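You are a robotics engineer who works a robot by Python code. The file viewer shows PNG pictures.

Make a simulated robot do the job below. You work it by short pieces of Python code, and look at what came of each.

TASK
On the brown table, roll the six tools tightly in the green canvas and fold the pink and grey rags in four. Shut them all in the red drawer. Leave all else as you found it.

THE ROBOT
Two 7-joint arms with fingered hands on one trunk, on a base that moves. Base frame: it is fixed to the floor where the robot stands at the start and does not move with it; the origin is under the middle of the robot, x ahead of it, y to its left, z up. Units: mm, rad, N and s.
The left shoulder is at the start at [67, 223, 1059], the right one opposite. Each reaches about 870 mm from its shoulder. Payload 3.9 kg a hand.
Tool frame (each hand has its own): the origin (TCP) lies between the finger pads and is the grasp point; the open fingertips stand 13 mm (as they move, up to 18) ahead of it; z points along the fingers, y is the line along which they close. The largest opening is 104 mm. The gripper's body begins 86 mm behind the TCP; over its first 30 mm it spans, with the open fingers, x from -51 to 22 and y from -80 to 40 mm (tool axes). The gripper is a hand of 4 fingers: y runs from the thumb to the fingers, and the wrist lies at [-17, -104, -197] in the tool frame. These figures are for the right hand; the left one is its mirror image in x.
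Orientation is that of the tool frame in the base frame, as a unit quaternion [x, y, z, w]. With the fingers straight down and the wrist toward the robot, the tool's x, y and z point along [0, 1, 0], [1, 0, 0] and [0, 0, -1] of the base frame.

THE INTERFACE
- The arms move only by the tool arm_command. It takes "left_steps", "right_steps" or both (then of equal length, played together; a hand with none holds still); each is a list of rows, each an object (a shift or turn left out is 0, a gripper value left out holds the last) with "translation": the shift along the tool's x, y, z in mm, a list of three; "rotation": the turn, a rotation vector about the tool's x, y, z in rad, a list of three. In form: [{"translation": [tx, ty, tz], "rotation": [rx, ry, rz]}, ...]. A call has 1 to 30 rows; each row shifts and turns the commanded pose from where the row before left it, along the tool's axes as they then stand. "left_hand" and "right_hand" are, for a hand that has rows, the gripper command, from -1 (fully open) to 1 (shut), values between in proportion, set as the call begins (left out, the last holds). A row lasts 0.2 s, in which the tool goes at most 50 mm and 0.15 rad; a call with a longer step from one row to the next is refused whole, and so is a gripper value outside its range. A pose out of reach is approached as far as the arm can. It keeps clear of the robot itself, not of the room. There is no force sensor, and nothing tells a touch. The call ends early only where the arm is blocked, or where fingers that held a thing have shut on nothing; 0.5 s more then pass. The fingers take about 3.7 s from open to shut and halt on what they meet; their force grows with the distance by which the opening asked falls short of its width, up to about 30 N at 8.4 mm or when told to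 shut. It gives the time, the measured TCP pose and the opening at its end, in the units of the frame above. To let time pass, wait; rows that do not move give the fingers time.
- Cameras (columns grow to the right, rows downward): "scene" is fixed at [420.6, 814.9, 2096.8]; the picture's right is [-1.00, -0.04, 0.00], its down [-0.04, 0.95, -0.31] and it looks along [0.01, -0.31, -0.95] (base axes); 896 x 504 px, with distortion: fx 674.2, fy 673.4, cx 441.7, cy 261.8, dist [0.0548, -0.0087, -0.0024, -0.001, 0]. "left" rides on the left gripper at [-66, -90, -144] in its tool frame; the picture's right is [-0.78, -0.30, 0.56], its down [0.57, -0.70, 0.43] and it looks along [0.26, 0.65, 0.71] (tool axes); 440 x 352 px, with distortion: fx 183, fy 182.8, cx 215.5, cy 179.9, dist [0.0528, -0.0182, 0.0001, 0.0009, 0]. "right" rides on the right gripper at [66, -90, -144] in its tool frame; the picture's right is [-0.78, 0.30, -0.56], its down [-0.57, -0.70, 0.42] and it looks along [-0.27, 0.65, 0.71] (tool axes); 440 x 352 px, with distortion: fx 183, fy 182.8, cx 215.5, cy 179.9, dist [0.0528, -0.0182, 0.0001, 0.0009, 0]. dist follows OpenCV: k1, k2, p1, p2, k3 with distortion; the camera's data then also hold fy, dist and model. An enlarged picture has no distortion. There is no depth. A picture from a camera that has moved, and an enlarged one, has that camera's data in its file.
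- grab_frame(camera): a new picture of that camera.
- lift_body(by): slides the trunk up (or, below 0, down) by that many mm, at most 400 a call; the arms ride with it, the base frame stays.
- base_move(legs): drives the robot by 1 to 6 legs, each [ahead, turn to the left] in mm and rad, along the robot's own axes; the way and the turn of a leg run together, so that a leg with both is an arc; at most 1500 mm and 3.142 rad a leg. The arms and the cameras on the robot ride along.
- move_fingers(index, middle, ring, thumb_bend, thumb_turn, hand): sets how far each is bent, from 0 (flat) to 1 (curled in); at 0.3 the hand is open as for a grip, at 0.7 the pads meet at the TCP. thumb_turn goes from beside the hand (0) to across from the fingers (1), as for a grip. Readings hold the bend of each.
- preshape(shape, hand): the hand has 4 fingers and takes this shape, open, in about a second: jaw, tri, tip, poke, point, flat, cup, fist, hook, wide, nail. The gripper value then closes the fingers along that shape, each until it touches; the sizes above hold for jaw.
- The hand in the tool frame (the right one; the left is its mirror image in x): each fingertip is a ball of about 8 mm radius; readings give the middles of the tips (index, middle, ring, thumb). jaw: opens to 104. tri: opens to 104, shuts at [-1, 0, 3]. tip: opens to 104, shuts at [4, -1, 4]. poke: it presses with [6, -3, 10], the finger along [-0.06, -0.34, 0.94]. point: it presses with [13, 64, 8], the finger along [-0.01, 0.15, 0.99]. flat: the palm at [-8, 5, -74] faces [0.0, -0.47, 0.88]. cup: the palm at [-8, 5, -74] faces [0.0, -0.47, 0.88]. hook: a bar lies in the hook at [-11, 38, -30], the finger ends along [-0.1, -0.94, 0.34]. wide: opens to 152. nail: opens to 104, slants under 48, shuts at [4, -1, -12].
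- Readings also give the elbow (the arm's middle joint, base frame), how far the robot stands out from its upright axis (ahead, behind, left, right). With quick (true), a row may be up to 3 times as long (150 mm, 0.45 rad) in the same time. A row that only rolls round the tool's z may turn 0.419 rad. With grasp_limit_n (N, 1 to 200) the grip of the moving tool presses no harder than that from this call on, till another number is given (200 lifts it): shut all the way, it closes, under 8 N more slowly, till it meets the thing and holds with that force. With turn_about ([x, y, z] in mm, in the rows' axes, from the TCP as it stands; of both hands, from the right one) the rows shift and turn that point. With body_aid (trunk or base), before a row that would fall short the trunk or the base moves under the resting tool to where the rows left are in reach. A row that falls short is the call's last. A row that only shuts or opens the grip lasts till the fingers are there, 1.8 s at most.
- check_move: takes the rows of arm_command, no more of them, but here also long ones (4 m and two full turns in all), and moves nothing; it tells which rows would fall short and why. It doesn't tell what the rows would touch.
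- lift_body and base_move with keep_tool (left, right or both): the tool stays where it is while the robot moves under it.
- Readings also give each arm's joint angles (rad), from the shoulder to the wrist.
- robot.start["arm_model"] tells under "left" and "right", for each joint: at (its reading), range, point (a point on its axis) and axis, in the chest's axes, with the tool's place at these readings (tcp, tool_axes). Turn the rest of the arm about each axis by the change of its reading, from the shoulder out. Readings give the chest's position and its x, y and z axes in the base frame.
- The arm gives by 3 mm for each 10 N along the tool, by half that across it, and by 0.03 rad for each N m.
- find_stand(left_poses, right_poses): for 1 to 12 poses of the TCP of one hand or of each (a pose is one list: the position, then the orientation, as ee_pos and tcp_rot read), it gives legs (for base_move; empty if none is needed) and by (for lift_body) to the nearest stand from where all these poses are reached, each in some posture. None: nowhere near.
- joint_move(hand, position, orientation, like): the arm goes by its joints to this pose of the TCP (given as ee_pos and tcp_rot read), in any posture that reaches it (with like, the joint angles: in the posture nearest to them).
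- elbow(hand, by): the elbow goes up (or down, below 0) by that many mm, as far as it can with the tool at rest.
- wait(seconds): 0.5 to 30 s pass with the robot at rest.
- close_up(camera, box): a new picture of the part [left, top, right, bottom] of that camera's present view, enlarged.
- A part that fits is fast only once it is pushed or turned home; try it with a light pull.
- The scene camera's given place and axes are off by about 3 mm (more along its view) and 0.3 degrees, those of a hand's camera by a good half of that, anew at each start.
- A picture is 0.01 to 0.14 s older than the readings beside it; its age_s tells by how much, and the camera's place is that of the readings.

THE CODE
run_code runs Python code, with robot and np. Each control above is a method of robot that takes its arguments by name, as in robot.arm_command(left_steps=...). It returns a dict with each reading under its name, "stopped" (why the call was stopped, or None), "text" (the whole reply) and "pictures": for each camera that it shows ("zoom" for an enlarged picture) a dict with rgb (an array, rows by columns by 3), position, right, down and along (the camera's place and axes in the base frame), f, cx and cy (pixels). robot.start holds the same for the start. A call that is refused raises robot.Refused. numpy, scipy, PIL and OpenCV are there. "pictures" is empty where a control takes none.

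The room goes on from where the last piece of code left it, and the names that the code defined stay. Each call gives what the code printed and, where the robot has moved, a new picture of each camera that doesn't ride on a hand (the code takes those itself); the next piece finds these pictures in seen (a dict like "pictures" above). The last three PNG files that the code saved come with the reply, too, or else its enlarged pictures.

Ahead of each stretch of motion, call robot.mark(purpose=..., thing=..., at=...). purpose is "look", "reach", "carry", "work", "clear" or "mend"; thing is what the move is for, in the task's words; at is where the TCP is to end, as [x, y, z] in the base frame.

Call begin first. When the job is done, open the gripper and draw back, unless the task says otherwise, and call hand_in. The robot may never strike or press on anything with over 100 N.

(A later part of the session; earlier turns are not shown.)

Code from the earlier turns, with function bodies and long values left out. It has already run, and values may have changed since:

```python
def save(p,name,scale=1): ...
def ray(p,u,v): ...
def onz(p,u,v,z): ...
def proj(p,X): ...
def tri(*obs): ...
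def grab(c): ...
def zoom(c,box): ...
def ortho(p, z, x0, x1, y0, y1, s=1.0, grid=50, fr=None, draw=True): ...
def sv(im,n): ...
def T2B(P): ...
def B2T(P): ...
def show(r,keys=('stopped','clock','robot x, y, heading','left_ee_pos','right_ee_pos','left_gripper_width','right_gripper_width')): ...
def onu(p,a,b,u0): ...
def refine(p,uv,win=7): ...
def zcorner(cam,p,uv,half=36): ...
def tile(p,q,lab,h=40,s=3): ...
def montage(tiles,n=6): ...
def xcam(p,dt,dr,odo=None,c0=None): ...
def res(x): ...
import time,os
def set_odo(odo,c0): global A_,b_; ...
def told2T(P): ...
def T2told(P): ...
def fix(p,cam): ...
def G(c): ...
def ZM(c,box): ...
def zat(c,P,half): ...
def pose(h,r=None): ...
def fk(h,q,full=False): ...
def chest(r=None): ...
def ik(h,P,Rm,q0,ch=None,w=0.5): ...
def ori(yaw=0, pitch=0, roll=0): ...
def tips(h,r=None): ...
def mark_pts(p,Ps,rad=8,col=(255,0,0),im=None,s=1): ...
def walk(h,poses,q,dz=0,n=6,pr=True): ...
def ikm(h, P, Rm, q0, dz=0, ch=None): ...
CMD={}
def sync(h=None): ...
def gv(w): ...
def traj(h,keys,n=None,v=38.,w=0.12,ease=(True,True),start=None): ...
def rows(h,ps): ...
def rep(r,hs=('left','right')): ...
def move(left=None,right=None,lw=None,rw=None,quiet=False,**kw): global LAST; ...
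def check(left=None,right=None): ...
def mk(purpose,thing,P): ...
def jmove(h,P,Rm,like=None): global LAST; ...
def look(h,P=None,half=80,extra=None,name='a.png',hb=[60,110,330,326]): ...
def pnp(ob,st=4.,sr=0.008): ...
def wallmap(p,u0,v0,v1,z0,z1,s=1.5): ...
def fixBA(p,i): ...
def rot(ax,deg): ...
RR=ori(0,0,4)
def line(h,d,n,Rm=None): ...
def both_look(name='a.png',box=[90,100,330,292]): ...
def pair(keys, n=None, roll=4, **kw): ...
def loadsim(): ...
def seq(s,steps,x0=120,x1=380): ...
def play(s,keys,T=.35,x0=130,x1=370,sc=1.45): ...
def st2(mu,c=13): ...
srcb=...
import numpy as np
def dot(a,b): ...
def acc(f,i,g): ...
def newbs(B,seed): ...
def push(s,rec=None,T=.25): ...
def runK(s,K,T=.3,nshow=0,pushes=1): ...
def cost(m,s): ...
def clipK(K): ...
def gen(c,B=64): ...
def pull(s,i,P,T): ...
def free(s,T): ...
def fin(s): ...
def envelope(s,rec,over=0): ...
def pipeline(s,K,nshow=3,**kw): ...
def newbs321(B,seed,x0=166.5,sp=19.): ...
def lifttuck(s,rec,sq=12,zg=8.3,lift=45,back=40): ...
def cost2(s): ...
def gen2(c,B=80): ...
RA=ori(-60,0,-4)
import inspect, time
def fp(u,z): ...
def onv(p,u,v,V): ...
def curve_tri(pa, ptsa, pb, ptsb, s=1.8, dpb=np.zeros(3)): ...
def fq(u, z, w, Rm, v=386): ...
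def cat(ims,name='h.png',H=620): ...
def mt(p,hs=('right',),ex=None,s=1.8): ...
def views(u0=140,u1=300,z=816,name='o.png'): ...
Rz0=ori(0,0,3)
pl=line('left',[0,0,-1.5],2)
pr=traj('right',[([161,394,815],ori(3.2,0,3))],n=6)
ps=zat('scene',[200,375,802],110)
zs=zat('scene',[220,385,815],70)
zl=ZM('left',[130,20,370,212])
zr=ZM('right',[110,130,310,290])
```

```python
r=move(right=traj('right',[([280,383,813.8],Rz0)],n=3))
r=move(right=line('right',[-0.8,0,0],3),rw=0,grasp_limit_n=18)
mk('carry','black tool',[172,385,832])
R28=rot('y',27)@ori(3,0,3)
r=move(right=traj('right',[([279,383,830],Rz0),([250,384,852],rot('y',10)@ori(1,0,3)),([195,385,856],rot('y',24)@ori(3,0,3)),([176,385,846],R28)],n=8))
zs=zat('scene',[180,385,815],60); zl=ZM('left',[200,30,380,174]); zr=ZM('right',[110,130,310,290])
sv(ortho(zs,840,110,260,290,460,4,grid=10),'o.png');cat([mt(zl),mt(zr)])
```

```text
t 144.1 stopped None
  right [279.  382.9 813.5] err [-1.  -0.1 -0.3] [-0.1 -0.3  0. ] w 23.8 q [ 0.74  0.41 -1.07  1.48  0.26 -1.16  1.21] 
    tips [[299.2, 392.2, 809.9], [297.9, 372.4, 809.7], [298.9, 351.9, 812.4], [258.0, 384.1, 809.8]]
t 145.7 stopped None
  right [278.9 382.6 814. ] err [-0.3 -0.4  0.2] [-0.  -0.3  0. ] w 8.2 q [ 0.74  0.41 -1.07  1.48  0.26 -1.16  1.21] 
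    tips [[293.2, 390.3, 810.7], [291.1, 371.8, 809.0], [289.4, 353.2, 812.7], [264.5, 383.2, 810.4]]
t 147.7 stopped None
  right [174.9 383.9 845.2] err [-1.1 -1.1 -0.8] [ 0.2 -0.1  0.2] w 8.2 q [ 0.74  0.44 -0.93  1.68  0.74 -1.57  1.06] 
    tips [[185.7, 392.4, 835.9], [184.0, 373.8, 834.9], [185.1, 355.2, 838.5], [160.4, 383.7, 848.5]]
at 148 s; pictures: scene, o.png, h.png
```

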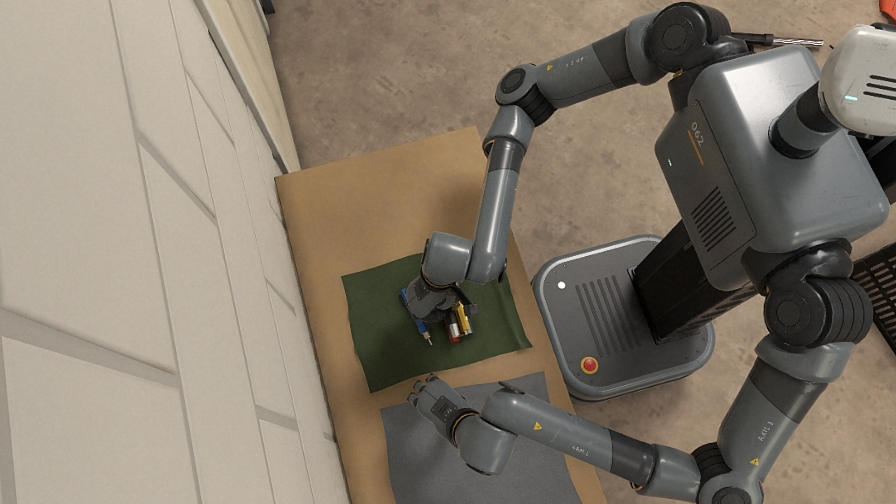

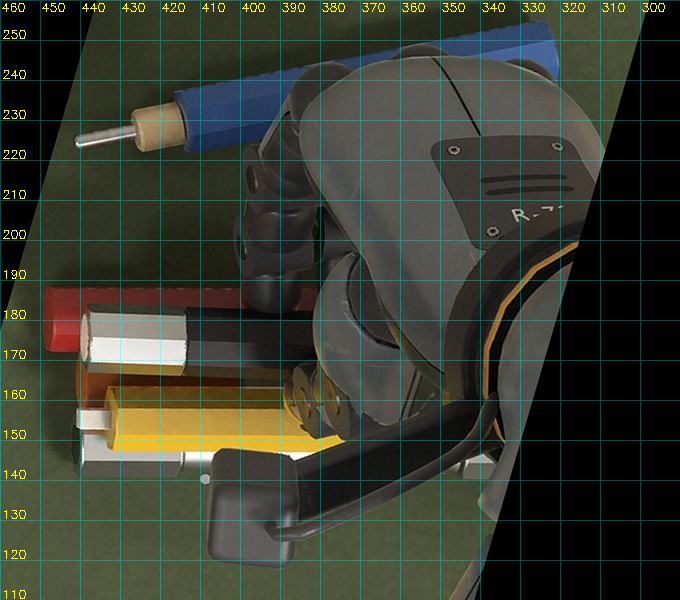

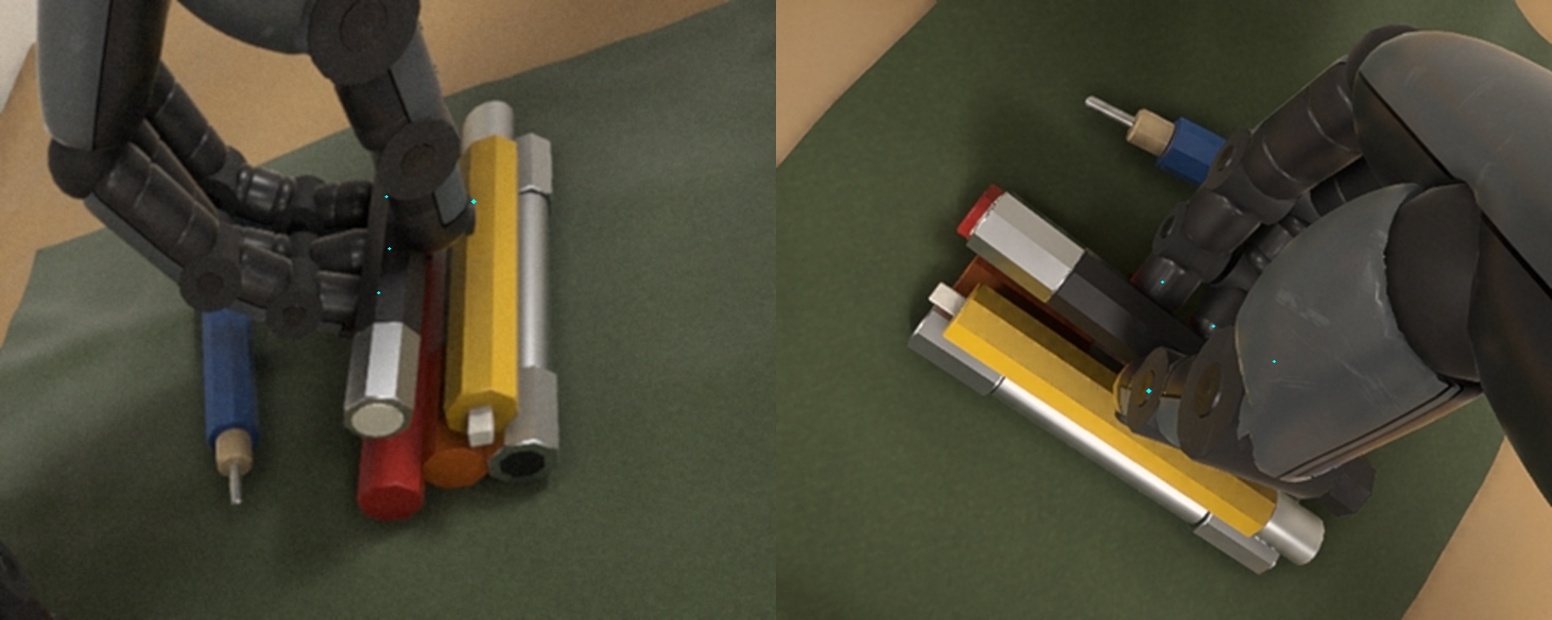

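```python
s=775/440
def onU(p,u,v,U):
    o,d=ray(p,u,v); return o+d*(U-o[0])/d[0]
def tri2(p1,uv1,p2,uv2,dp2=(0,0,0)):
    p2=dict(p2);p2['position']=p2['position']+np.array(dp2,float);return tri((p1,*uv1),(p2,*uv2))
def spx(P): return proj(zs,P)[0]
# left cam offset from yellow's square stub, red's end and black's end
for nm,Ps,ul in [('K',[175.3,439.5,840],(378,418)),('Ystub',[155.3,441,840],(481,432)),('R',[180.3,448,840],(390,497)),('S',[147,440,840],(522,460))]:
    print(nm,tri2(zs,spx(Ps),zl,np.array(ul)/s,(-6,0,0)))
z2=ZM('right',[230,220,300,276]);z3=ZM('right',[140,160,210,216])
exK=[[174.5,317.5,z] for z in (836,841,846)]+[[175.3,438.5,z] for z in (836,841,846)]
cat([mt(z3,ex=exK+[[153.7,436,824],[178,445,810]]),mt(z2,ex=exK+[[153.7,306,824]])])
```

```text
K (array([175.793, 439.093, 836.46 ]), [0.9, 0.9])
Ystub (array([154.197, 437.93 , 823.165]), [0.5, 0.5])
R (array([178.486, 442.482, 808.069]), [0.7, 0.7])
S (array([145.263, 434.017, 805.632]), [1.9, 1.9])
at 148 s; pictures: h.png
```

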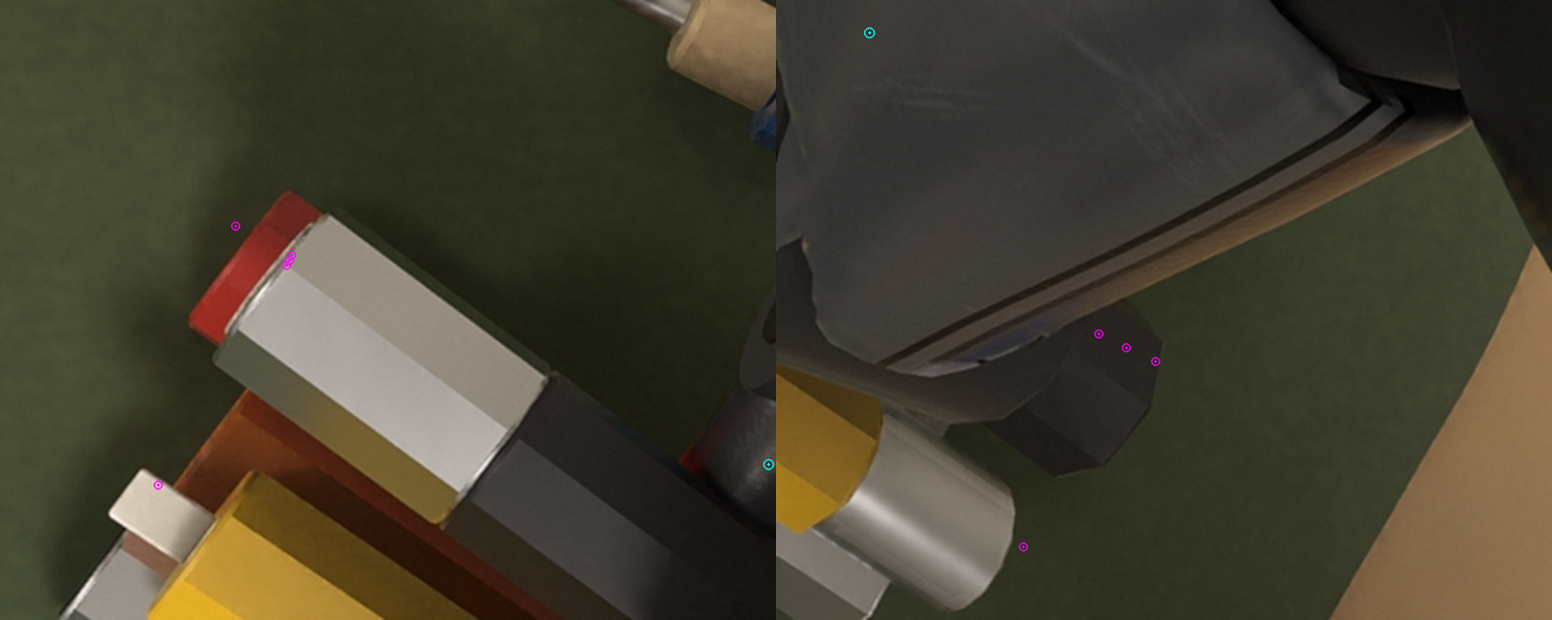

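```python
Rk=rot('z',1.8)@rot('x',3)@R28
P=CMD['right'][0]+[-2.6,3,-9.0]
r=move(right=traj('right',[(P,Rk)],n=3))
r=move(right=[CMD['right']]*2+line('right',[0.5,0,1.5],2),rw=24)
zs=zat('scene',[190,385,815],60); zl=ZM('left',[200,30,380,174]); zr=ZM('right',[110,130,310,290])
sv(ortho(zs,822,110,280,290,460,4,grid=10),'o.png');cat([mt(zl),mt(zr)])
```

```text
t 148.7 stopped None
  right [172.2 387.4 836.5] err [-1.2 -0.6 -0.5] [ 0.1 -0.2  0.1] w 8.6 q [ 0.71  0.44 -0.92  1.69  0.75 -1.51  1.02] 
    tips [[181.3, 396.9, 827.8], [181.6, 378.1, 825.7], [182.9, 358.6, 828.5], [157.7, 386.6, 839.8]]
t 150.8 stopped None
  right [173.  387.7 838.7] err [-0.9 -0.3  0.2] [ 0.1 -0.2  0.1] w 23.4 q [ 0.71  0.44 -0.92  1.69  0.75 -1.52  1.02] 
    tips [[187.9, 398.8, 829.2], [191.4, 379.7, 824.2], [192.3, 358.9, 825.9], [153.4, 385.7, 845.7]]
at 151 s; pictures: scene, o.png, h.png
```

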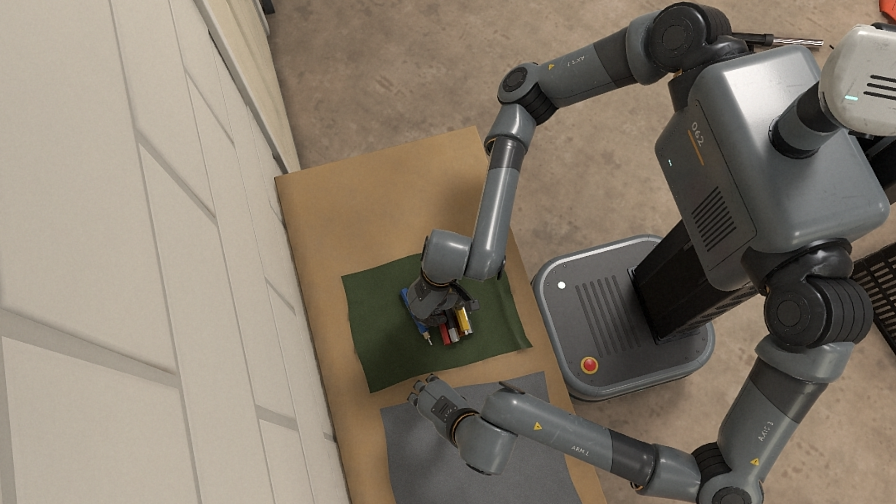

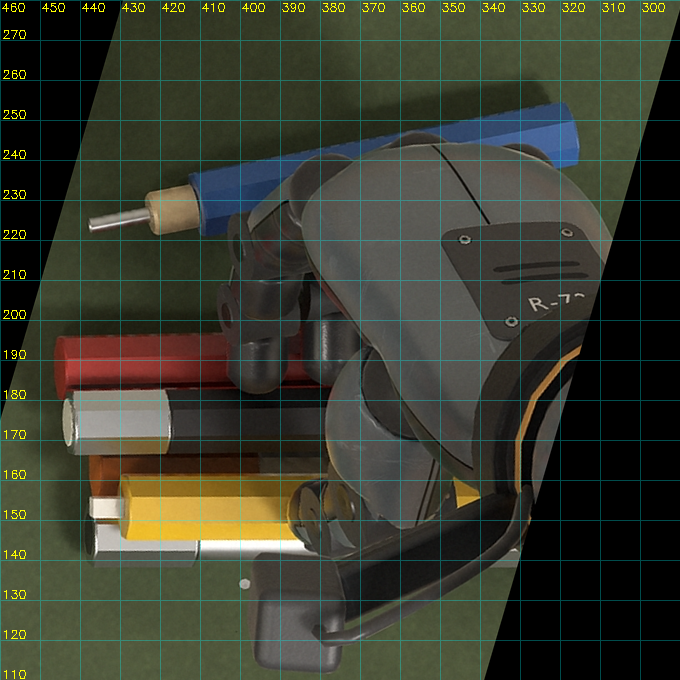

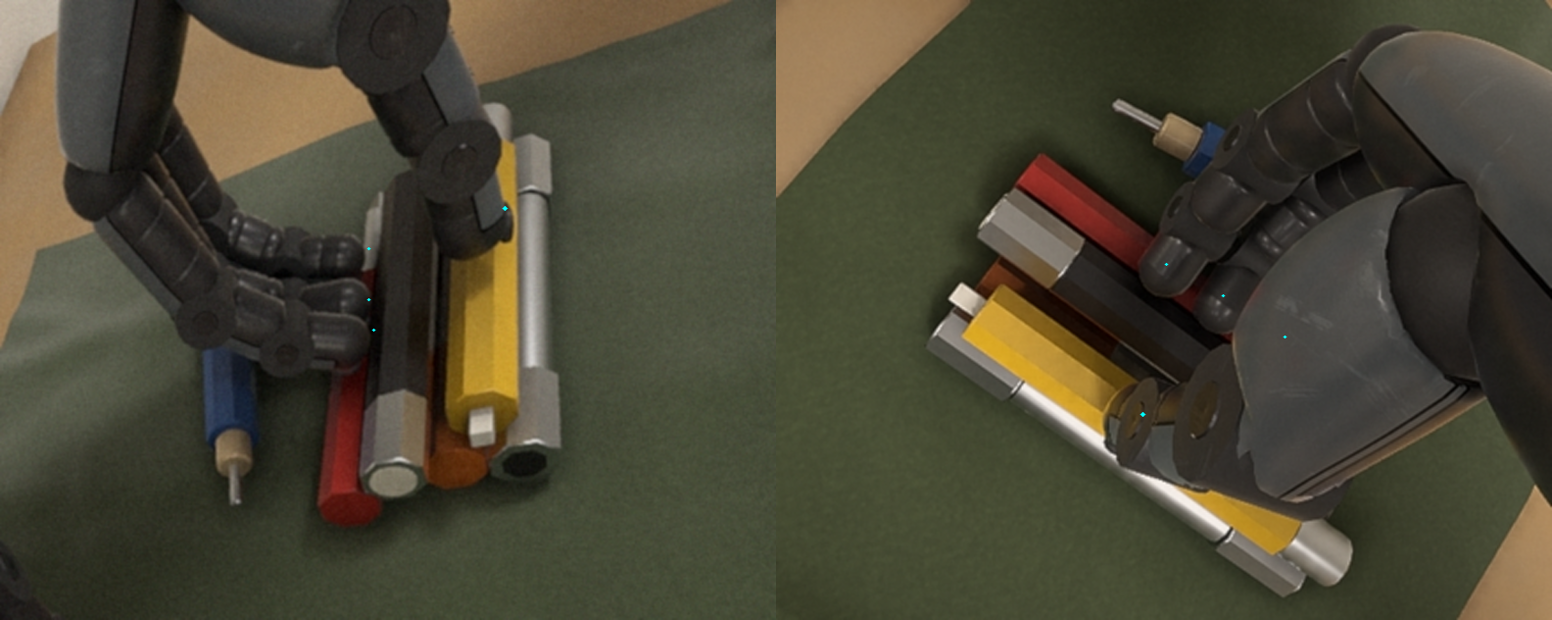

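```python
mk('mend','tools',[160,394,815])
def Rp_(p,yaw=0): return rot('y',p)@ori(yaw,0,3)
seq=[(192.5,827.5,27,26,4,388),(196.5,827,32,26,3,389),(201.5,823.5,38,25,2,390),(204.5,820,44,24,1,391),(205,818.5,49,23,0,392),(205,818,55,21,0,393),(205,817,60,18,0,394),(205,815.5,64,14,0,394)]
pr=[(fq(u,z,w,Rp_(p,y),v),Rp_(p,y)) for u,z,w,p,y,v in seq]
pr+=[(fq(205,813,64,Rp_(7),394),Rp_(7)),(fq(204.5,811,64,Rp_(0),394),Rp_(0))]
print(np.round([p[0] for p in pr],1))
r=move(right=pr,rw=64)
zs=zat('scene',[190,385,815],60); zl=ZM('left',[200,30,380,174]); zr=ZM('right',[110,130,310,290])
sv(ortho(zs,816,110,280,290,460,4,grid=10),'o.png');cat([mt(zl),mt(zr)])
```

```text
[[174.6 388.  841.3]
 [176.5 389.  841.9]
 [178.6 390.  839.2]
 [178.8 391.  836.5]
 [176.9 392.  835.4]
 [173.5 393.  835. ]
 [170.3 394.  833.1]
 [167.3 394.  829.6]
 [165.9 394.  822.4]
 [164.5 394.  815.6]]
t 153.3 stopped None
  right [163.4 392.9 815.4] err [-1.1 -1.1 -0.2] [ 0.  -0.5 -0. ] w 62.0 q [ 0.57  0.53 -1.17  1.87  0.09 -1.35  1.38] 
    tips [[204.3, 403.5, 812.8], [203.1, 382.4, 811.4], [203.4, 360.3, 814.4], [122.2, 393.0, 811.8]]
at 153 s; pictures: scene, o.png, h.png
```

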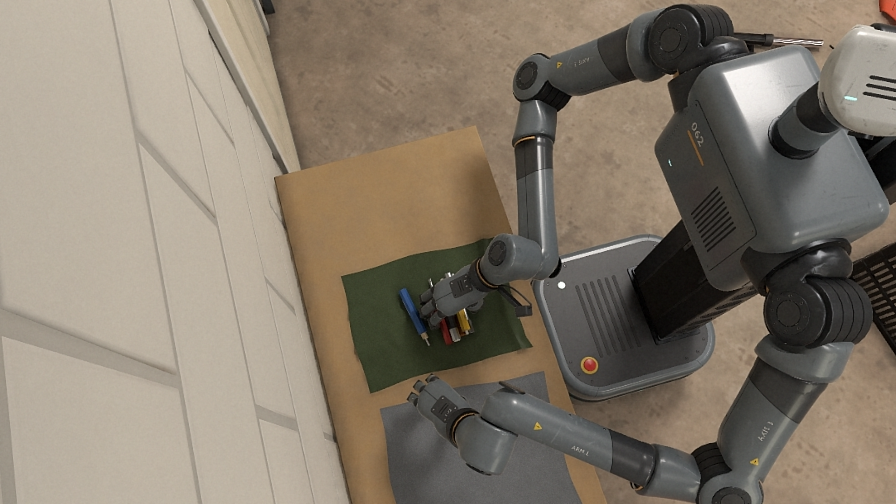

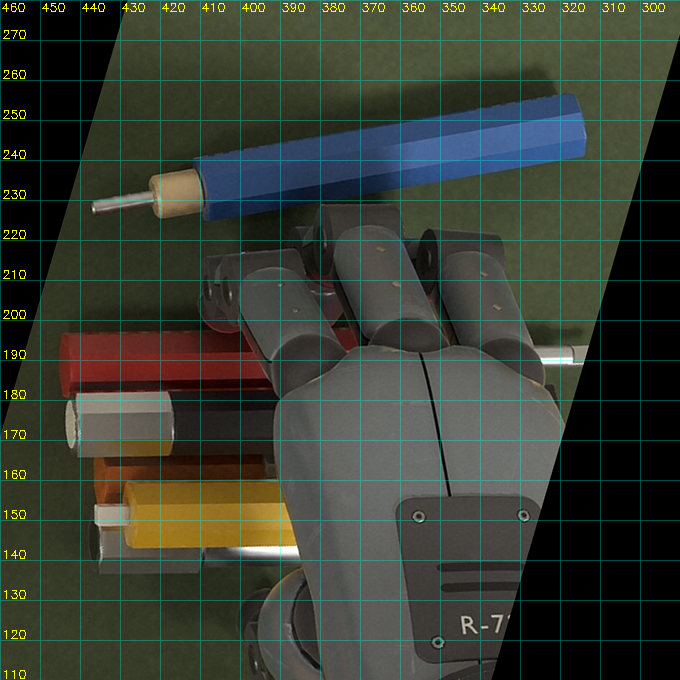

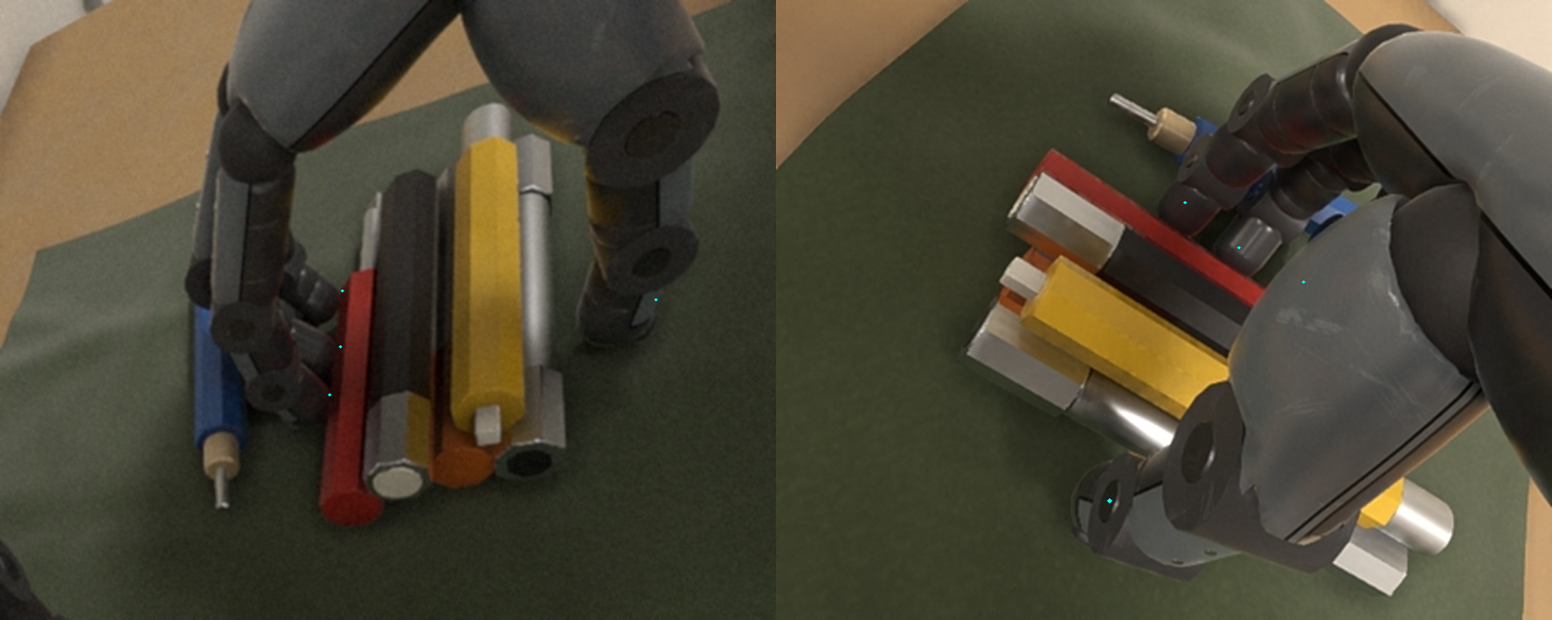

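```python
pr=traj('right',[([162,394,814.6],ori(2,0,3))],n=4,ease=(False,False))
r=move(right=pr+[pr[-1]]*2,rw=40,grasp_limit_n=12)
zs=zat('scene',[190,385,815],60); zl=ZM('left',[200,30,380,174]); zr=ZM('right',[110,130,310,290])
sv(ortho(zs,816,110,280,290,460,4,grid=10),'o.png');cat([mt(zl),mt(zr)])
```

```text
t 155.0 stopped None
  right [161.6 393.  814.9] err [-0.4 -1.   0.3] [ 0.1 -0.1 -0.2] w 42.6 q [ 0.57  0.54 -1.17  1.88  0.11 -1.33  1.35] 
    tips [[190.1, 402.6, 811.2], [191.7, 383.5, 810.6], [190.4, 362.2, 813.4], [130.6, 392.8, 811.3]]
at 155 s; pictures: scene, o.png, h.png
```

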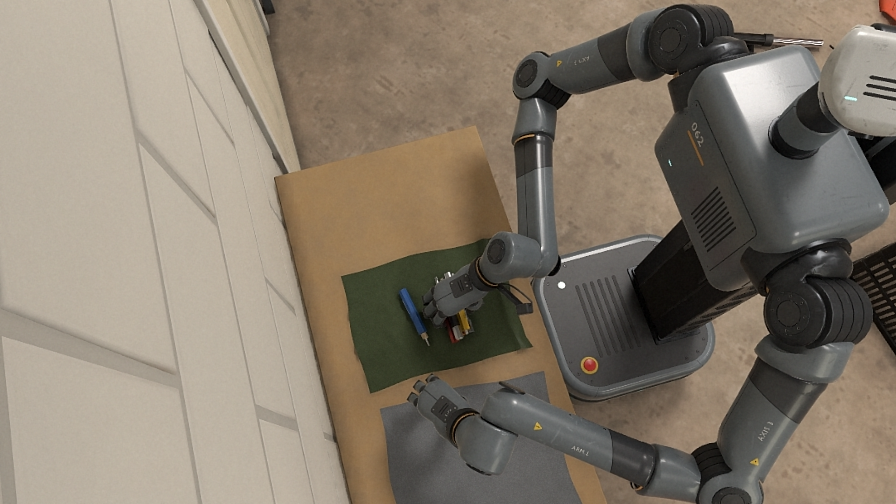

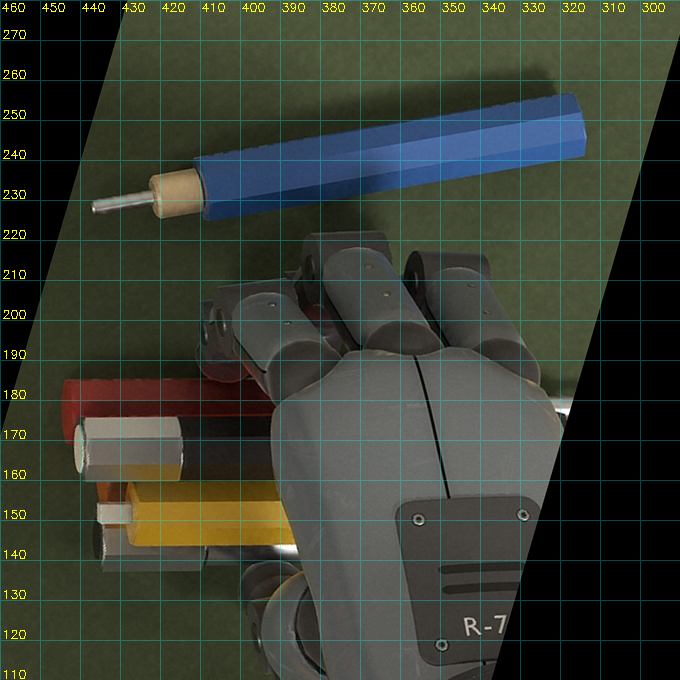

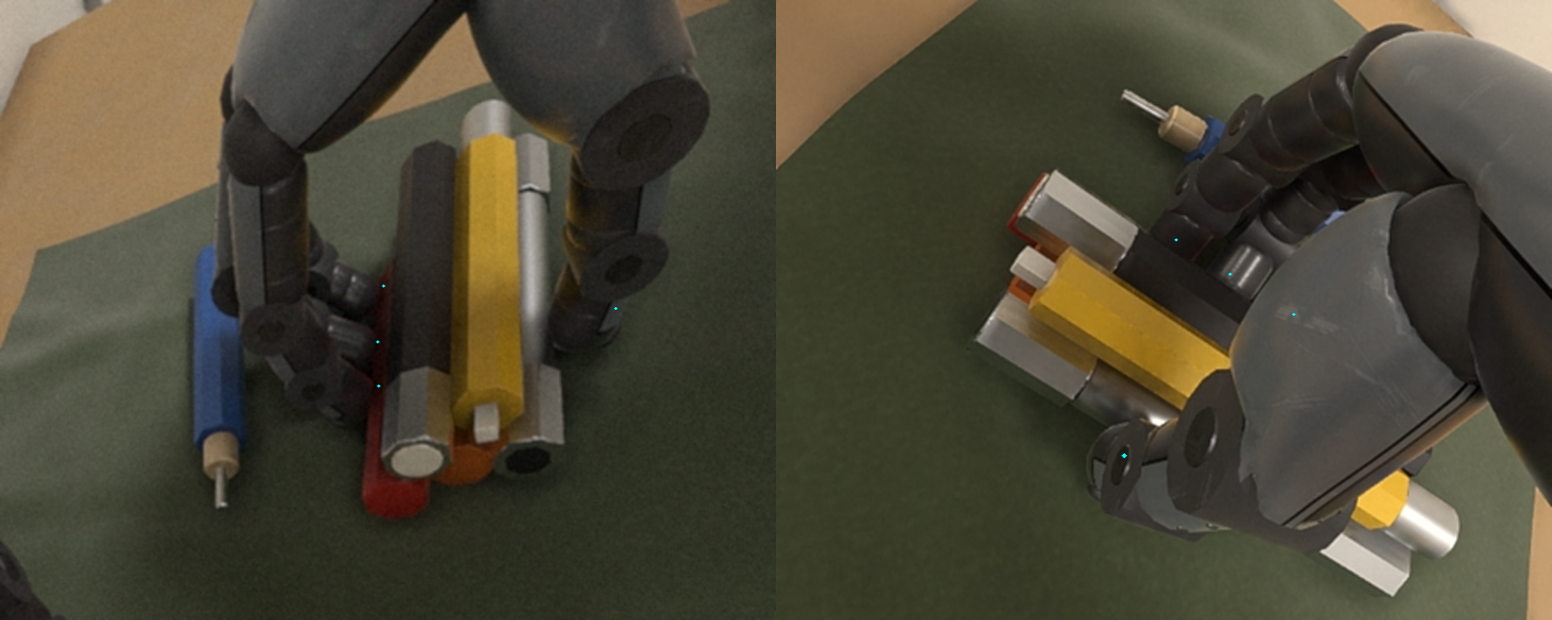

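```python
mk('reach','blue tool',[239.5,372,814])
Rb_=ori(8,0,3)
r=move(right=[CMD['right']]*2+traj('right',[([162,394,824],ori(2,0,3)),([164,393,850],ori(2.5,0,3))],n=3,ease=(True,False)),rw=55,grasp_limit_n=18)
r=move(right=traj('right',[([185,386,858],ori(4,0,3)),([228,374,850],ori(7,0,3)),([239.5,372,830],Rb_),([239.5,372,813.8],Rb_)],n=8,ease=(False,True)),rw=28)
r=move(right=[CMD['right']]*3,rw=0,grasp_limit_n=18)
mk('carry','blue tool',[161,378,843])
r=move(right=traj('right',[([239,372,832],Rb_),([215,374,858],ori(6,0,3)),([175,377,862],ori(3.5,0,3)),([162,378,854],ori(3,0,3))],n=7))
zs=zat('scene',[180,385,815],60); zl=ZM('left',[220,20,380,148]); zr=ZM('right',[110,130,310,290])
sv(ortho(zs,850,110,260,290,460,4,grid=10),'o.png');cat([mt(zl),mt(zr)])
```

```text
t 156.9 stopped None
  right [163.3 392.2 850.1] err [-0.7 -0.8  0.1] [ 0.2 -0.  -0.1] w 55.1 q [ 0.6   0.55 -1.12  1.96  0.16 -1.4   1.31] 
    tips [[198.1, 403.7, 846.6], [199.2, 383.2, 845.6], [199.7, 360.7, 848.3], [126.8, 390.8, 846.6]]
t 158.9 stopped None
  right [239.2 372.  813.9] err [-0.3  0.   0.1] [ 0.3 -0.1  0.2] w 28.4 q [ 0.67  0.55 -1.09  1.68  0.29 -1.12  1.13] 
    tips [[260.0, 384.1, 810.2], [263.3, 364.7, 809.3], [265.5, 344.6, 811.5], [217.0, 368.3, 810.9]]
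t 160.7 stopped None
  right [239.1 371.7 814.1] err [-0.4 -0.3  0.3] [ 0.3 -0.1  0.1] w 9.6 q [ 0.67  0.55 -1.09  1.68  0.29 -1.12  1.13] 
    tips [[248.8, 381.7, 810.5], [251.0, 362.2, 809.8], [251.0, 342.8, 812.4], [223.0, 369.8, 811.4]]
t 162.5 stopped None
  right [161.1 376.7 854.3] err [-0.9 -1.3  0.3] [-0.  -0.1 -0. ] w 9.2 q [ 0.58  0.6  -1.1   2.    0.18 -1.4   1.29] 
    tips [[171.6, 385.8, 850.7], [172.0, 366.2, 850.0], [170.8, 347.1, 852.0], [144.9, 376.2, 851.6]]
at 162 s; pictures: scene, o.png, h.png
```

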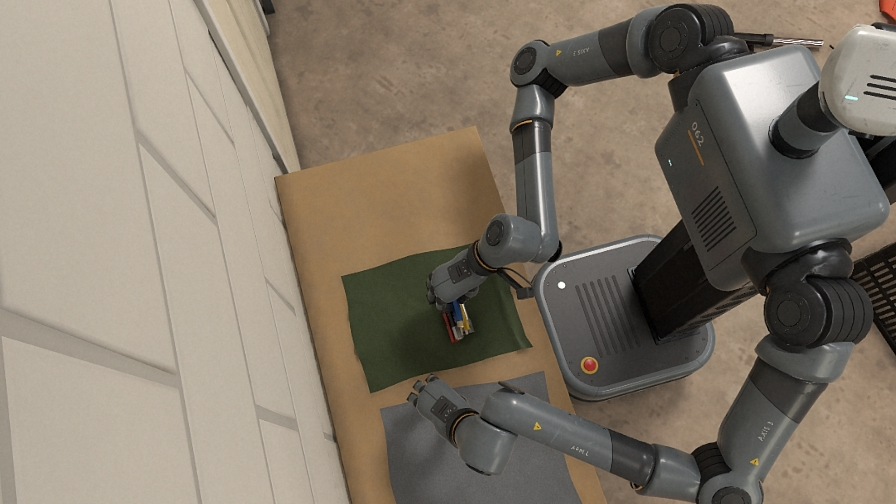

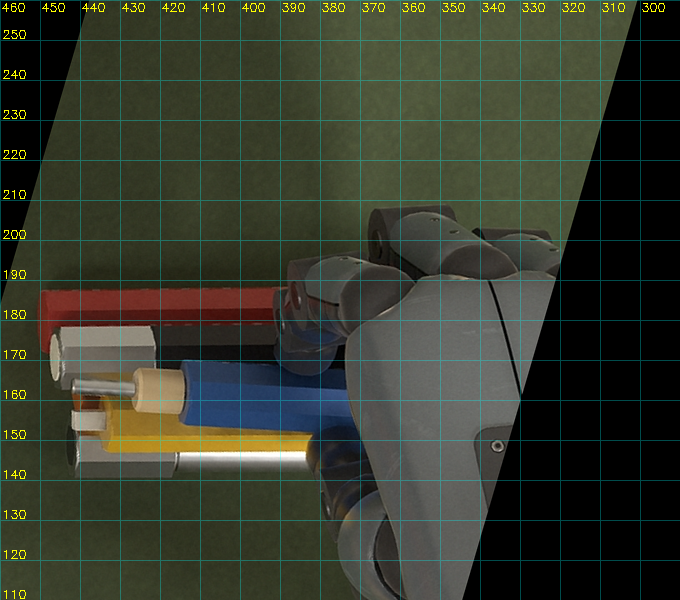

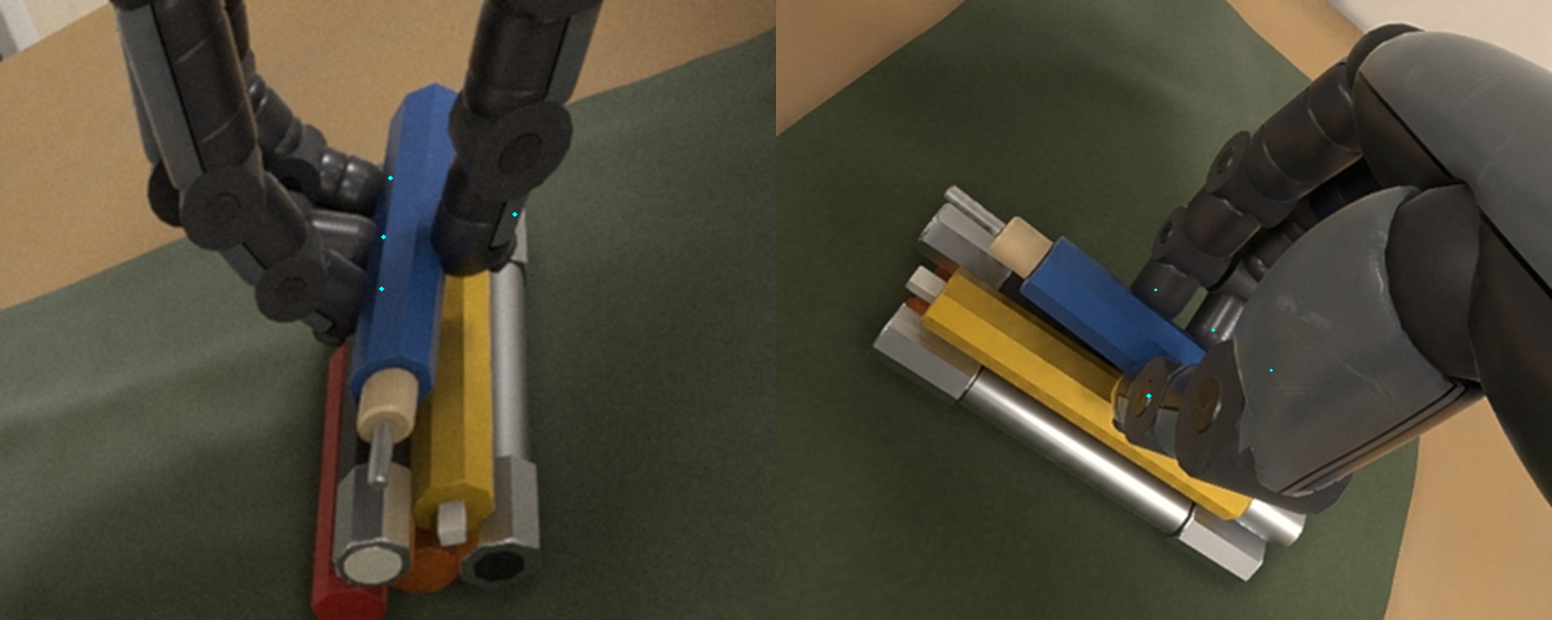

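```python
R6=ori(6,0,3)
r=move(right=traj('right',[([162.6,378,844.2],R6)],n=3))
r=move(right=line('right',[0,0,2.5],3),rw=21)
zs=zat('scene',[180,385,815],60); zl=ZM('left',[220,20,380,148]); zr=ZM('right',[110,130,310,290])
sv(ortho(zs,826,110,260,290,460,4,grid=10),'o.png');cat([mt(zl),mt(zr)])
```

```text
t 163.5 stopped None
  right [161.7 376.7 843.7] err [-0.9 -1.3 -0.5] [ 0.1 -0.2 -0. ] w 9.2 q [ 0.58  0.62 -1.13  1.99  0.19 -1.32  1.26] 
    tips [[171.8, 386.3, 840.1], [173.2, 366.8, 839.4], [173.0, 347.6, 841.3], [145.5, 375.4, 841.0]]
t 165.1 stopped None
  right [162.  377.3 845.8] err [-0.6 -0.7 -0.9] [ 0.1 -0.2 -0. ] w 20.1 q [ 0.58  0.62 -1.12  1.99  0.19 -1.33  1.26] 
    tips [[178.6, 387.5, 842.4], [181.5, 368.1, 841.0], [184.4, 348.7, 842.9], [141.9, 374.7, 842.3]]
at 165 s; pictures: scene, o.png, h.png
```

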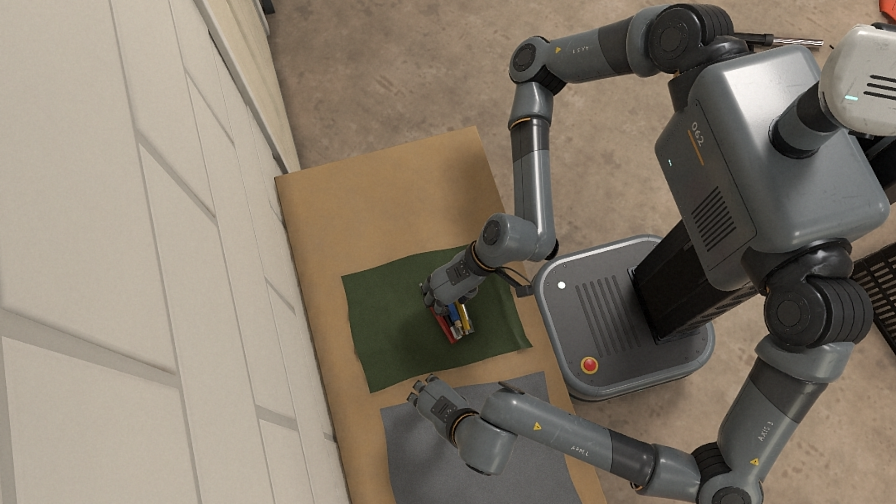

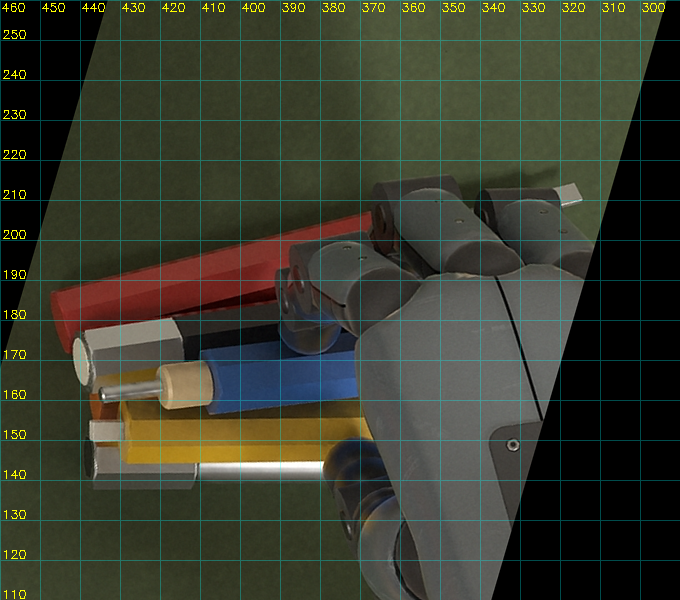

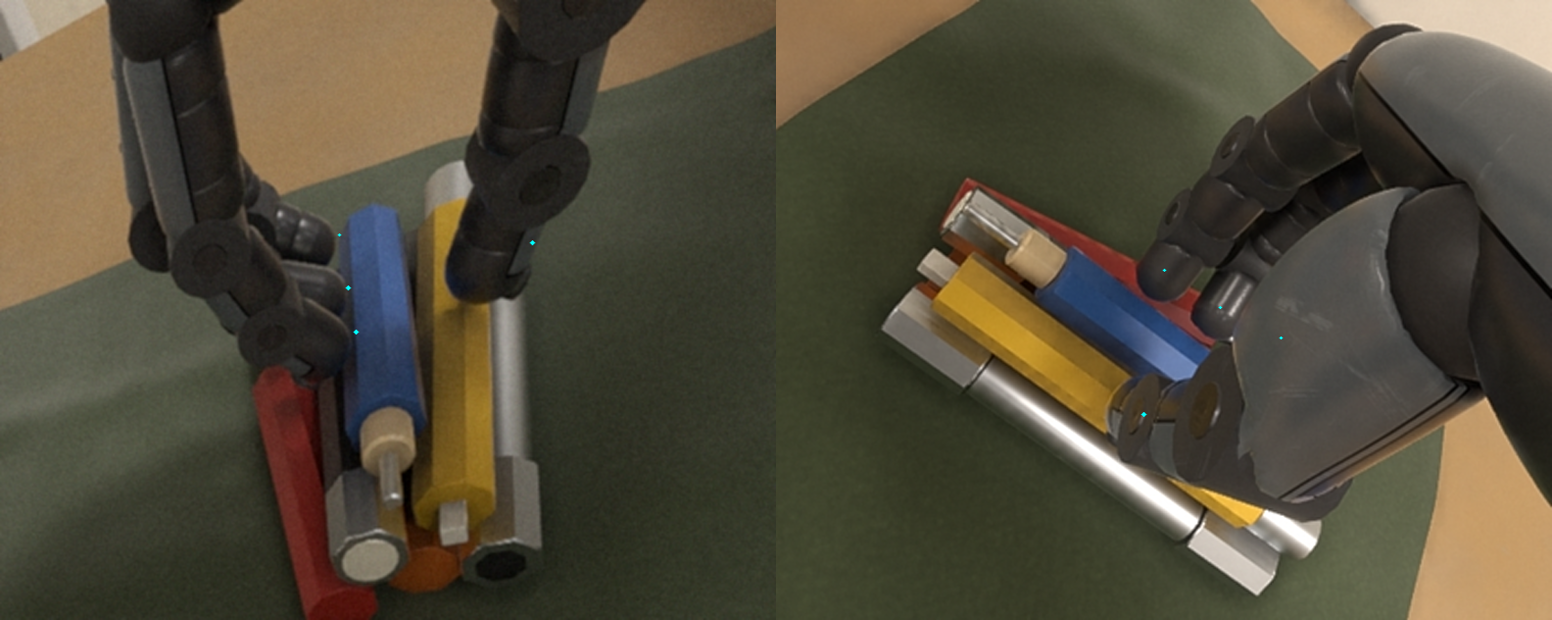

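```python
print(srcb if isinstance(srcb,str) else type(srcb))
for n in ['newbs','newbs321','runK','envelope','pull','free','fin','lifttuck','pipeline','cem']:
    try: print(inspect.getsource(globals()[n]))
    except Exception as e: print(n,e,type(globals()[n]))
import shutil;print(shutil.which('gcc'),shutil.which('cc'),os.cpu_count())
try:
    import numba;print('numba')
except Exception as e: print(e)
```

```text
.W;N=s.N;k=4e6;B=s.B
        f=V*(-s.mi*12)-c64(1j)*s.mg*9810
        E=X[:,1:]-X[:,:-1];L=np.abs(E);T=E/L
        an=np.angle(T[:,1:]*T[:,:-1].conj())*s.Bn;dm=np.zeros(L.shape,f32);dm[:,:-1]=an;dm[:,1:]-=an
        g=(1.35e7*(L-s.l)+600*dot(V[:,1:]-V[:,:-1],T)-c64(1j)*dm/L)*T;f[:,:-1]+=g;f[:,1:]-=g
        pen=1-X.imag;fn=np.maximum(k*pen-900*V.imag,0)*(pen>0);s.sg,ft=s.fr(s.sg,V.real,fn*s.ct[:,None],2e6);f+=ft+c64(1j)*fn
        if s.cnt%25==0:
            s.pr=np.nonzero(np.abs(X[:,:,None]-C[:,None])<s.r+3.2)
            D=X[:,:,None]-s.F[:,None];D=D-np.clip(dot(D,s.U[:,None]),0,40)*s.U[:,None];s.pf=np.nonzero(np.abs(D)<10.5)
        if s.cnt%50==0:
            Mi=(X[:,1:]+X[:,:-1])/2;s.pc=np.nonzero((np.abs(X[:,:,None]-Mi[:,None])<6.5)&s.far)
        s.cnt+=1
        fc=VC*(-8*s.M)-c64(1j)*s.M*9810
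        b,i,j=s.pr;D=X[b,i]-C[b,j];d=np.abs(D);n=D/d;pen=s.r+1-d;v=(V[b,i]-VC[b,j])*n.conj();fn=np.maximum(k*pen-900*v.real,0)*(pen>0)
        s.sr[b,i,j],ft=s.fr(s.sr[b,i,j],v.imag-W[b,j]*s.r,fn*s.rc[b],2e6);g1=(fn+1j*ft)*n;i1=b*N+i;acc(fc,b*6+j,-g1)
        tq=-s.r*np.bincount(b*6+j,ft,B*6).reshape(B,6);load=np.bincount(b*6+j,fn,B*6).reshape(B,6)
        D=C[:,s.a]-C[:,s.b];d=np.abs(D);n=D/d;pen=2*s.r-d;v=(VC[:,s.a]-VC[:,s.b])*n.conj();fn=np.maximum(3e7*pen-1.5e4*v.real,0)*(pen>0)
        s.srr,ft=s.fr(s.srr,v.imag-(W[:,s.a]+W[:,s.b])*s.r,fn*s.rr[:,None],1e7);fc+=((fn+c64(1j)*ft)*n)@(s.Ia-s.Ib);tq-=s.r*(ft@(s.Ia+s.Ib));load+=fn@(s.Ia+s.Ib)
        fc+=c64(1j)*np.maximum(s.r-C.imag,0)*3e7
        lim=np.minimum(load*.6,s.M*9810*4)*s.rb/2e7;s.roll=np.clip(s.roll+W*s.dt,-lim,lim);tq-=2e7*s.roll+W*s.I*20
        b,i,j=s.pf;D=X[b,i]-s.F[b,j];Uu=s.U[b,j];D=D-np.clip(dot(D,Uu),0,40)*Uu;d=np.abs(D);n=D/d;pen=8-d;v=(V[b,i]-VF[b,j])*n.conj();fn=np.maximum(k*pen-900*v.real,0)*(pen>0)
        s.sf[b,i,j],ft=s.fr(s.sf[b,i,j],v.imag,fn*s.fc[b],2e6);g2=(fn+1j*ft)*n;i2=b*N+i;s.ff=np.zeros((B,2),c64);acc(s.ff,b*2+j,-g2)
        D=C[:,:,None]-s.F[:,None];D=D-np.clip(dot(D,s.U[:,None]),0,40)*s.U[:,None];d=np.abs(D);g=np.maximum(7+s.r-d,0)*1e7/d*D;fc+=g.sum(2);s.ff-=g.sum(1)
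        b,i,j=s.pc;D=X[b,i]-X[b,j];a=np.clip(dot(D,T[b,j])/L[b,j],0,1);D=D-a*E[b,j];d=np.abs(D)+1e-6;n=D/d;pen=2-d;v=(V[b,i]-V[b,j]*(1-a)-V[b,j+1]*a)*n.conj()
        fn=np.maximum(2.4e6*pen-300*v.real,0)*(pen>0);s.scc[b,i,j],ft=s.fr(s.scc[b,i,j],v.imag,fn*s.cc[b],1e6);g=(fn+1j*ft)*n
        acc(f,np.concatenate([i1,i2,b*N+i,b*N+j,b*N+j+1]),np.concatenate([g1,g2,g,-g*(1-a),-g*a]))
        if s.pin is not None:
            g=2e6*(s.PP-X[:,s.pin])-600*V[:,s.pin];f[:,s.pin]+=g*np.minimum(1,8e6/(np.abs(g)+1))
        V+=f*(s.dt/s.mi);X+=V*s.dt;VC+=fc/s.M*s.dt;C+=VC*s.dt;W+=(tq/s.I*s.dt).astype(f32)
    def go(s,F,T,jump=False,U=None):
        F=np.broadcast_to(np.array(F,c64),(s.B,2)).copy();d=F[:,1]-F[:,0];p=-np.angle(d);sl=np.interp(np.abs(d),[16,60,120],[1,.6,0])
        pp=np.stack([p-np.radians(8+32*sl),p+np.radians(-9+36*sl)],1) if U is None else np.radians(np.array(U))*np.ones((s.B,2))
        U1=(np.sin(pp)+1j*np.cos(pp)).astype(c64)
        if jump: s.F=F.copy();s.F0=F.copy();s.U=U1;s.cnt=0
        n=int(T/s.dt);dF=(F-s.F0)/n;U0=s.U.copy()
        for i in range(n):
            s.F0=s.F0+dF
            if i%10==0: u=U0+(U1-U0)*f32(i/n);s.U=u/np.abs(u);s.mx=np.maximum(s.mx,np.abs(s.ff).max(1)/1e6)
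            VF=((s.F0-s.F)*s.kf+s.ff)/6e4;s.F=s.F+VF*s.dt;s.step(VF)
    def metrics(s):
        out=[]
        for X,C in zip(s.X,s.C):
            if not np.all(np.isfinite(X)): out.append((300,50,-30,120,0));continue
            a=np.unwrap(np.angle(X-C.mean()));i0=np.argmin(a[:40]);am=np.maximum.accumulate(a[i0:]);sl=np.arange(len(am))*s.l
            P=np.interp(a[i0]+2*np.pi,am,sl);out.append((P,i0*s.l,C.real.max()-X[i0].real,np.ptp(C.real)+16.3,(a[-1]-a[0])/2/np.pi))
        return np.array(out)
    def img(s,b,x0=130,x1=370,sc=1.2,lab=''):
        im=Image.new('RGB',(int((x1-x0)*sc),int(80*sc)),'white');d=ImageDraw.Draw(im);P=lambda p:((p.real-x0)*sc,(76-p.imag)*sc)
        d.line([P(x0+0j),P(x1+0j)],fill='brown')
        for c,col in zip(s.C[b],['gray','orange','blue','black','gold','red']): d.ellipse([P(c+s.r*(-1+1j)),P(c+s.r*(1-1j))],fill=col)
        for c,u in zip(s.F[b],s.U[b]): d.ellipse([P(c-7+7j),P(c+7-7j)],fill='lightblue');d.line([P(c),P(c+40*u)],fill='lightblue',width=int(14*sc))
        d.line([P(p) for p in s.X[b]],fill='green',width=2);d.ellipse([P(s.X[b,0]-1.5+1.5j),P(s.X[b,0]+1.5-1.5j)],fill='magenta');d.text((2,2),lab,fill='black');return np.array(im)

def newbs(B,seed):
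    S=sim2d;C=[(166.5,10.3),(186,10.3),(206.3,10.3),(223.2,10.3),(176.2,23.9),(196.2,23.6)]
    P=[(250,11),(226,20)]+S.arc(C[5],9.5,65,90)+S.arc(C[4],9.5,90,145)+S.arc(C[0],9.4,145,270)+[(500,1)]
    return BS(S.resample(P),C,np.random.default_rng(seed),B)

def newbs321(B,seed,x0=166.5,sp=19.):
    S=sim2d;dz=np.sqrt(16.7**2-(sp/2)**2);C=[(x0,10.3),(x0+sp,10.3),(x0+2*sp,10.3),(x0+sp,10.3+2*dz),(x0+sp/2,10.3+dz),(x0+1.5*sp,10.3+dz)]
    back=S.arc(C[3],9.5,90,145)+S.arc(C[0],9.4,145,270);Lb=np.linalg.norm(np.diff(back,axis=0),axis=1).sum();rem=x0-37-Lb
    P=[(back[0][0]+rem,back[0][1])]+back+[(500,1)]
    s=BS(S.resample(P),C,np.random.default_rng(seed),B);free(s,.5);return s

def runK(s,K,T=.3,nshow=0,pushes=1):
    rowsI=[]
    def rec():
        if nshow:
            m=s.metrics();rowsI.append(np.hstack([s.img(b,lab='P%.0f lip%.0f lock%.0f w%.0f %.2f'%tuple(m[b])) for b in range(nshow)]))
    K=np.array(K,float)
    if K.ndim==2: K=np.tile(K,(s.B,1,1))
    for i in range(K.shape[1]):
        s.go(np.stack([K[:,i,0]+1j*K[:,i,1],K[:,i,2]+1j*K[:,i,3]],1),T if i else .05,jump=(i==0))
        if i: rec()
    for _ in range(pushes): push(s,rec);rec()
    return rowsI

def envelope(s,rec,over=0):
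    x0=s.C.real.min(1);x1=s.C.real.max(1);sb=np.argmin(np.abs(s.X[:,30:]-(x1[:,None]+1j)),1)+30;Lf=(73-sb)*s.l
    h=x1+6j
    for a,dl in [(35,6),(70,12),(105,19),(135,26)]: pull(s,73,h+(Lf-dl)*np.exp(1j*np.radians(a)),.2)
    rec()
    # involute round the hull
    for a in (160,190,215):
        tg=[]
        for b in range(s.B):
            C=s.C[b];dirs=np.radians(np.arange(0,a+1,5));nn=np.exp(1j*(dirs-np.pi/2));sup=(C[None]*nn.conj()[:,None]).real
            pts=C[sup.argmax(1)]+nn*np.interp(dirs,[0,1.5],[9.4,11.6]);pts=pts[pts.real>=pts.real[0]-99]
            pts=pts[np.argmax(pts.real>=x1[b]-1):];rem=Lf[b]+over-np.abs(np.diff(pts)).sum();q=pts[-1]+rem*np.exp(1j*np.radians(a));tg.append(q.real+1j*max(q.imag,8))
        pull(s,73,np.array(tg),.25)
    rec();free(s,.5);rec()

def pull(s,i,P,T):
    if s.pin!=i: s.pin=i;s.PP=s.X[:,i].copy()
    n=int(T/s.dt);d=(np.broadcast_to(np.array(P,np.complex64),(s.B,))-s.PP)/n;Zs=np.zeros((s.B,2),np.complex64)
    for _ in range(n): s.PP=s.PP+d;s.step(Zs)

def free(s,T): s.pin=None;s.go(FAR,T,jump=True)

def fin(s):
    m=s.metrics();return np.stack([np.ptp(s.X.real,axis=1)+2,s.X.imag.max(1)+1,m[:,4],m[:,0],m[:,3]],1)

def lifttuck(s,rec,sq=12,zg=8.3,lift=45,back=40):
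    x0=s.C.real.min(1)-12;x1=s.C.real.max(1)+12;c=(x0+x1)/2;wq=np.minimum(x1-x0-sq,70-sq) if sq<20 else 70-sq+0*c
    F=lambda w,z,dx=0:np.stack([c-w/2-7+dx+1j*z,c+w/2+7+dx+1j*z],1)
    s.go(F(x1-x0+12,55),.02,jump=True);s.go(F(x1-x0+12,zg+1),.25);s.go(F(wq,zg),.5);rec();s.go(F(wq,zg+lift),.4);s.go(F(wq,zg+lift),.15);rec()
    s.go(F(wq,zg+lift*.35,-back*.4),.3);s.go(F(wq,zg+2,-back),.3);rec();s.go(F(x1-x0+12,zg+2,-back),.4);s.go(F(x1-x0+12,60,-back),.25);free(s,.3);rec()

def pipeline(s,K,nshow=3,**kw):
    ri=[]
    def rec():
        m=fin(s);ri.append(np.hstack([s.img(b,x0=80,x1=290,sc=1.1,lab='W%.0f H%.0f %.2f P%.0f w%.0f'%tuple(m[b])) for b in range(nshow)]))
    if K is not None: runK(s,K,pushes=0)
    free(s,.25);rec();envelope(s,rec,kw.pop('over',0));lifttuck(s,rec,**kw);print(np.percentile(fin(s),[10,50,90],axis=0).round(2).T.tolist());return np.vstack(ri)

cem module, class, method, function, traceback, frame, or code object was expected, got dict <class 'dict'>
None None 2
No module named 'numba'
at 165 s; pictures: none, as the robot has not moved
```

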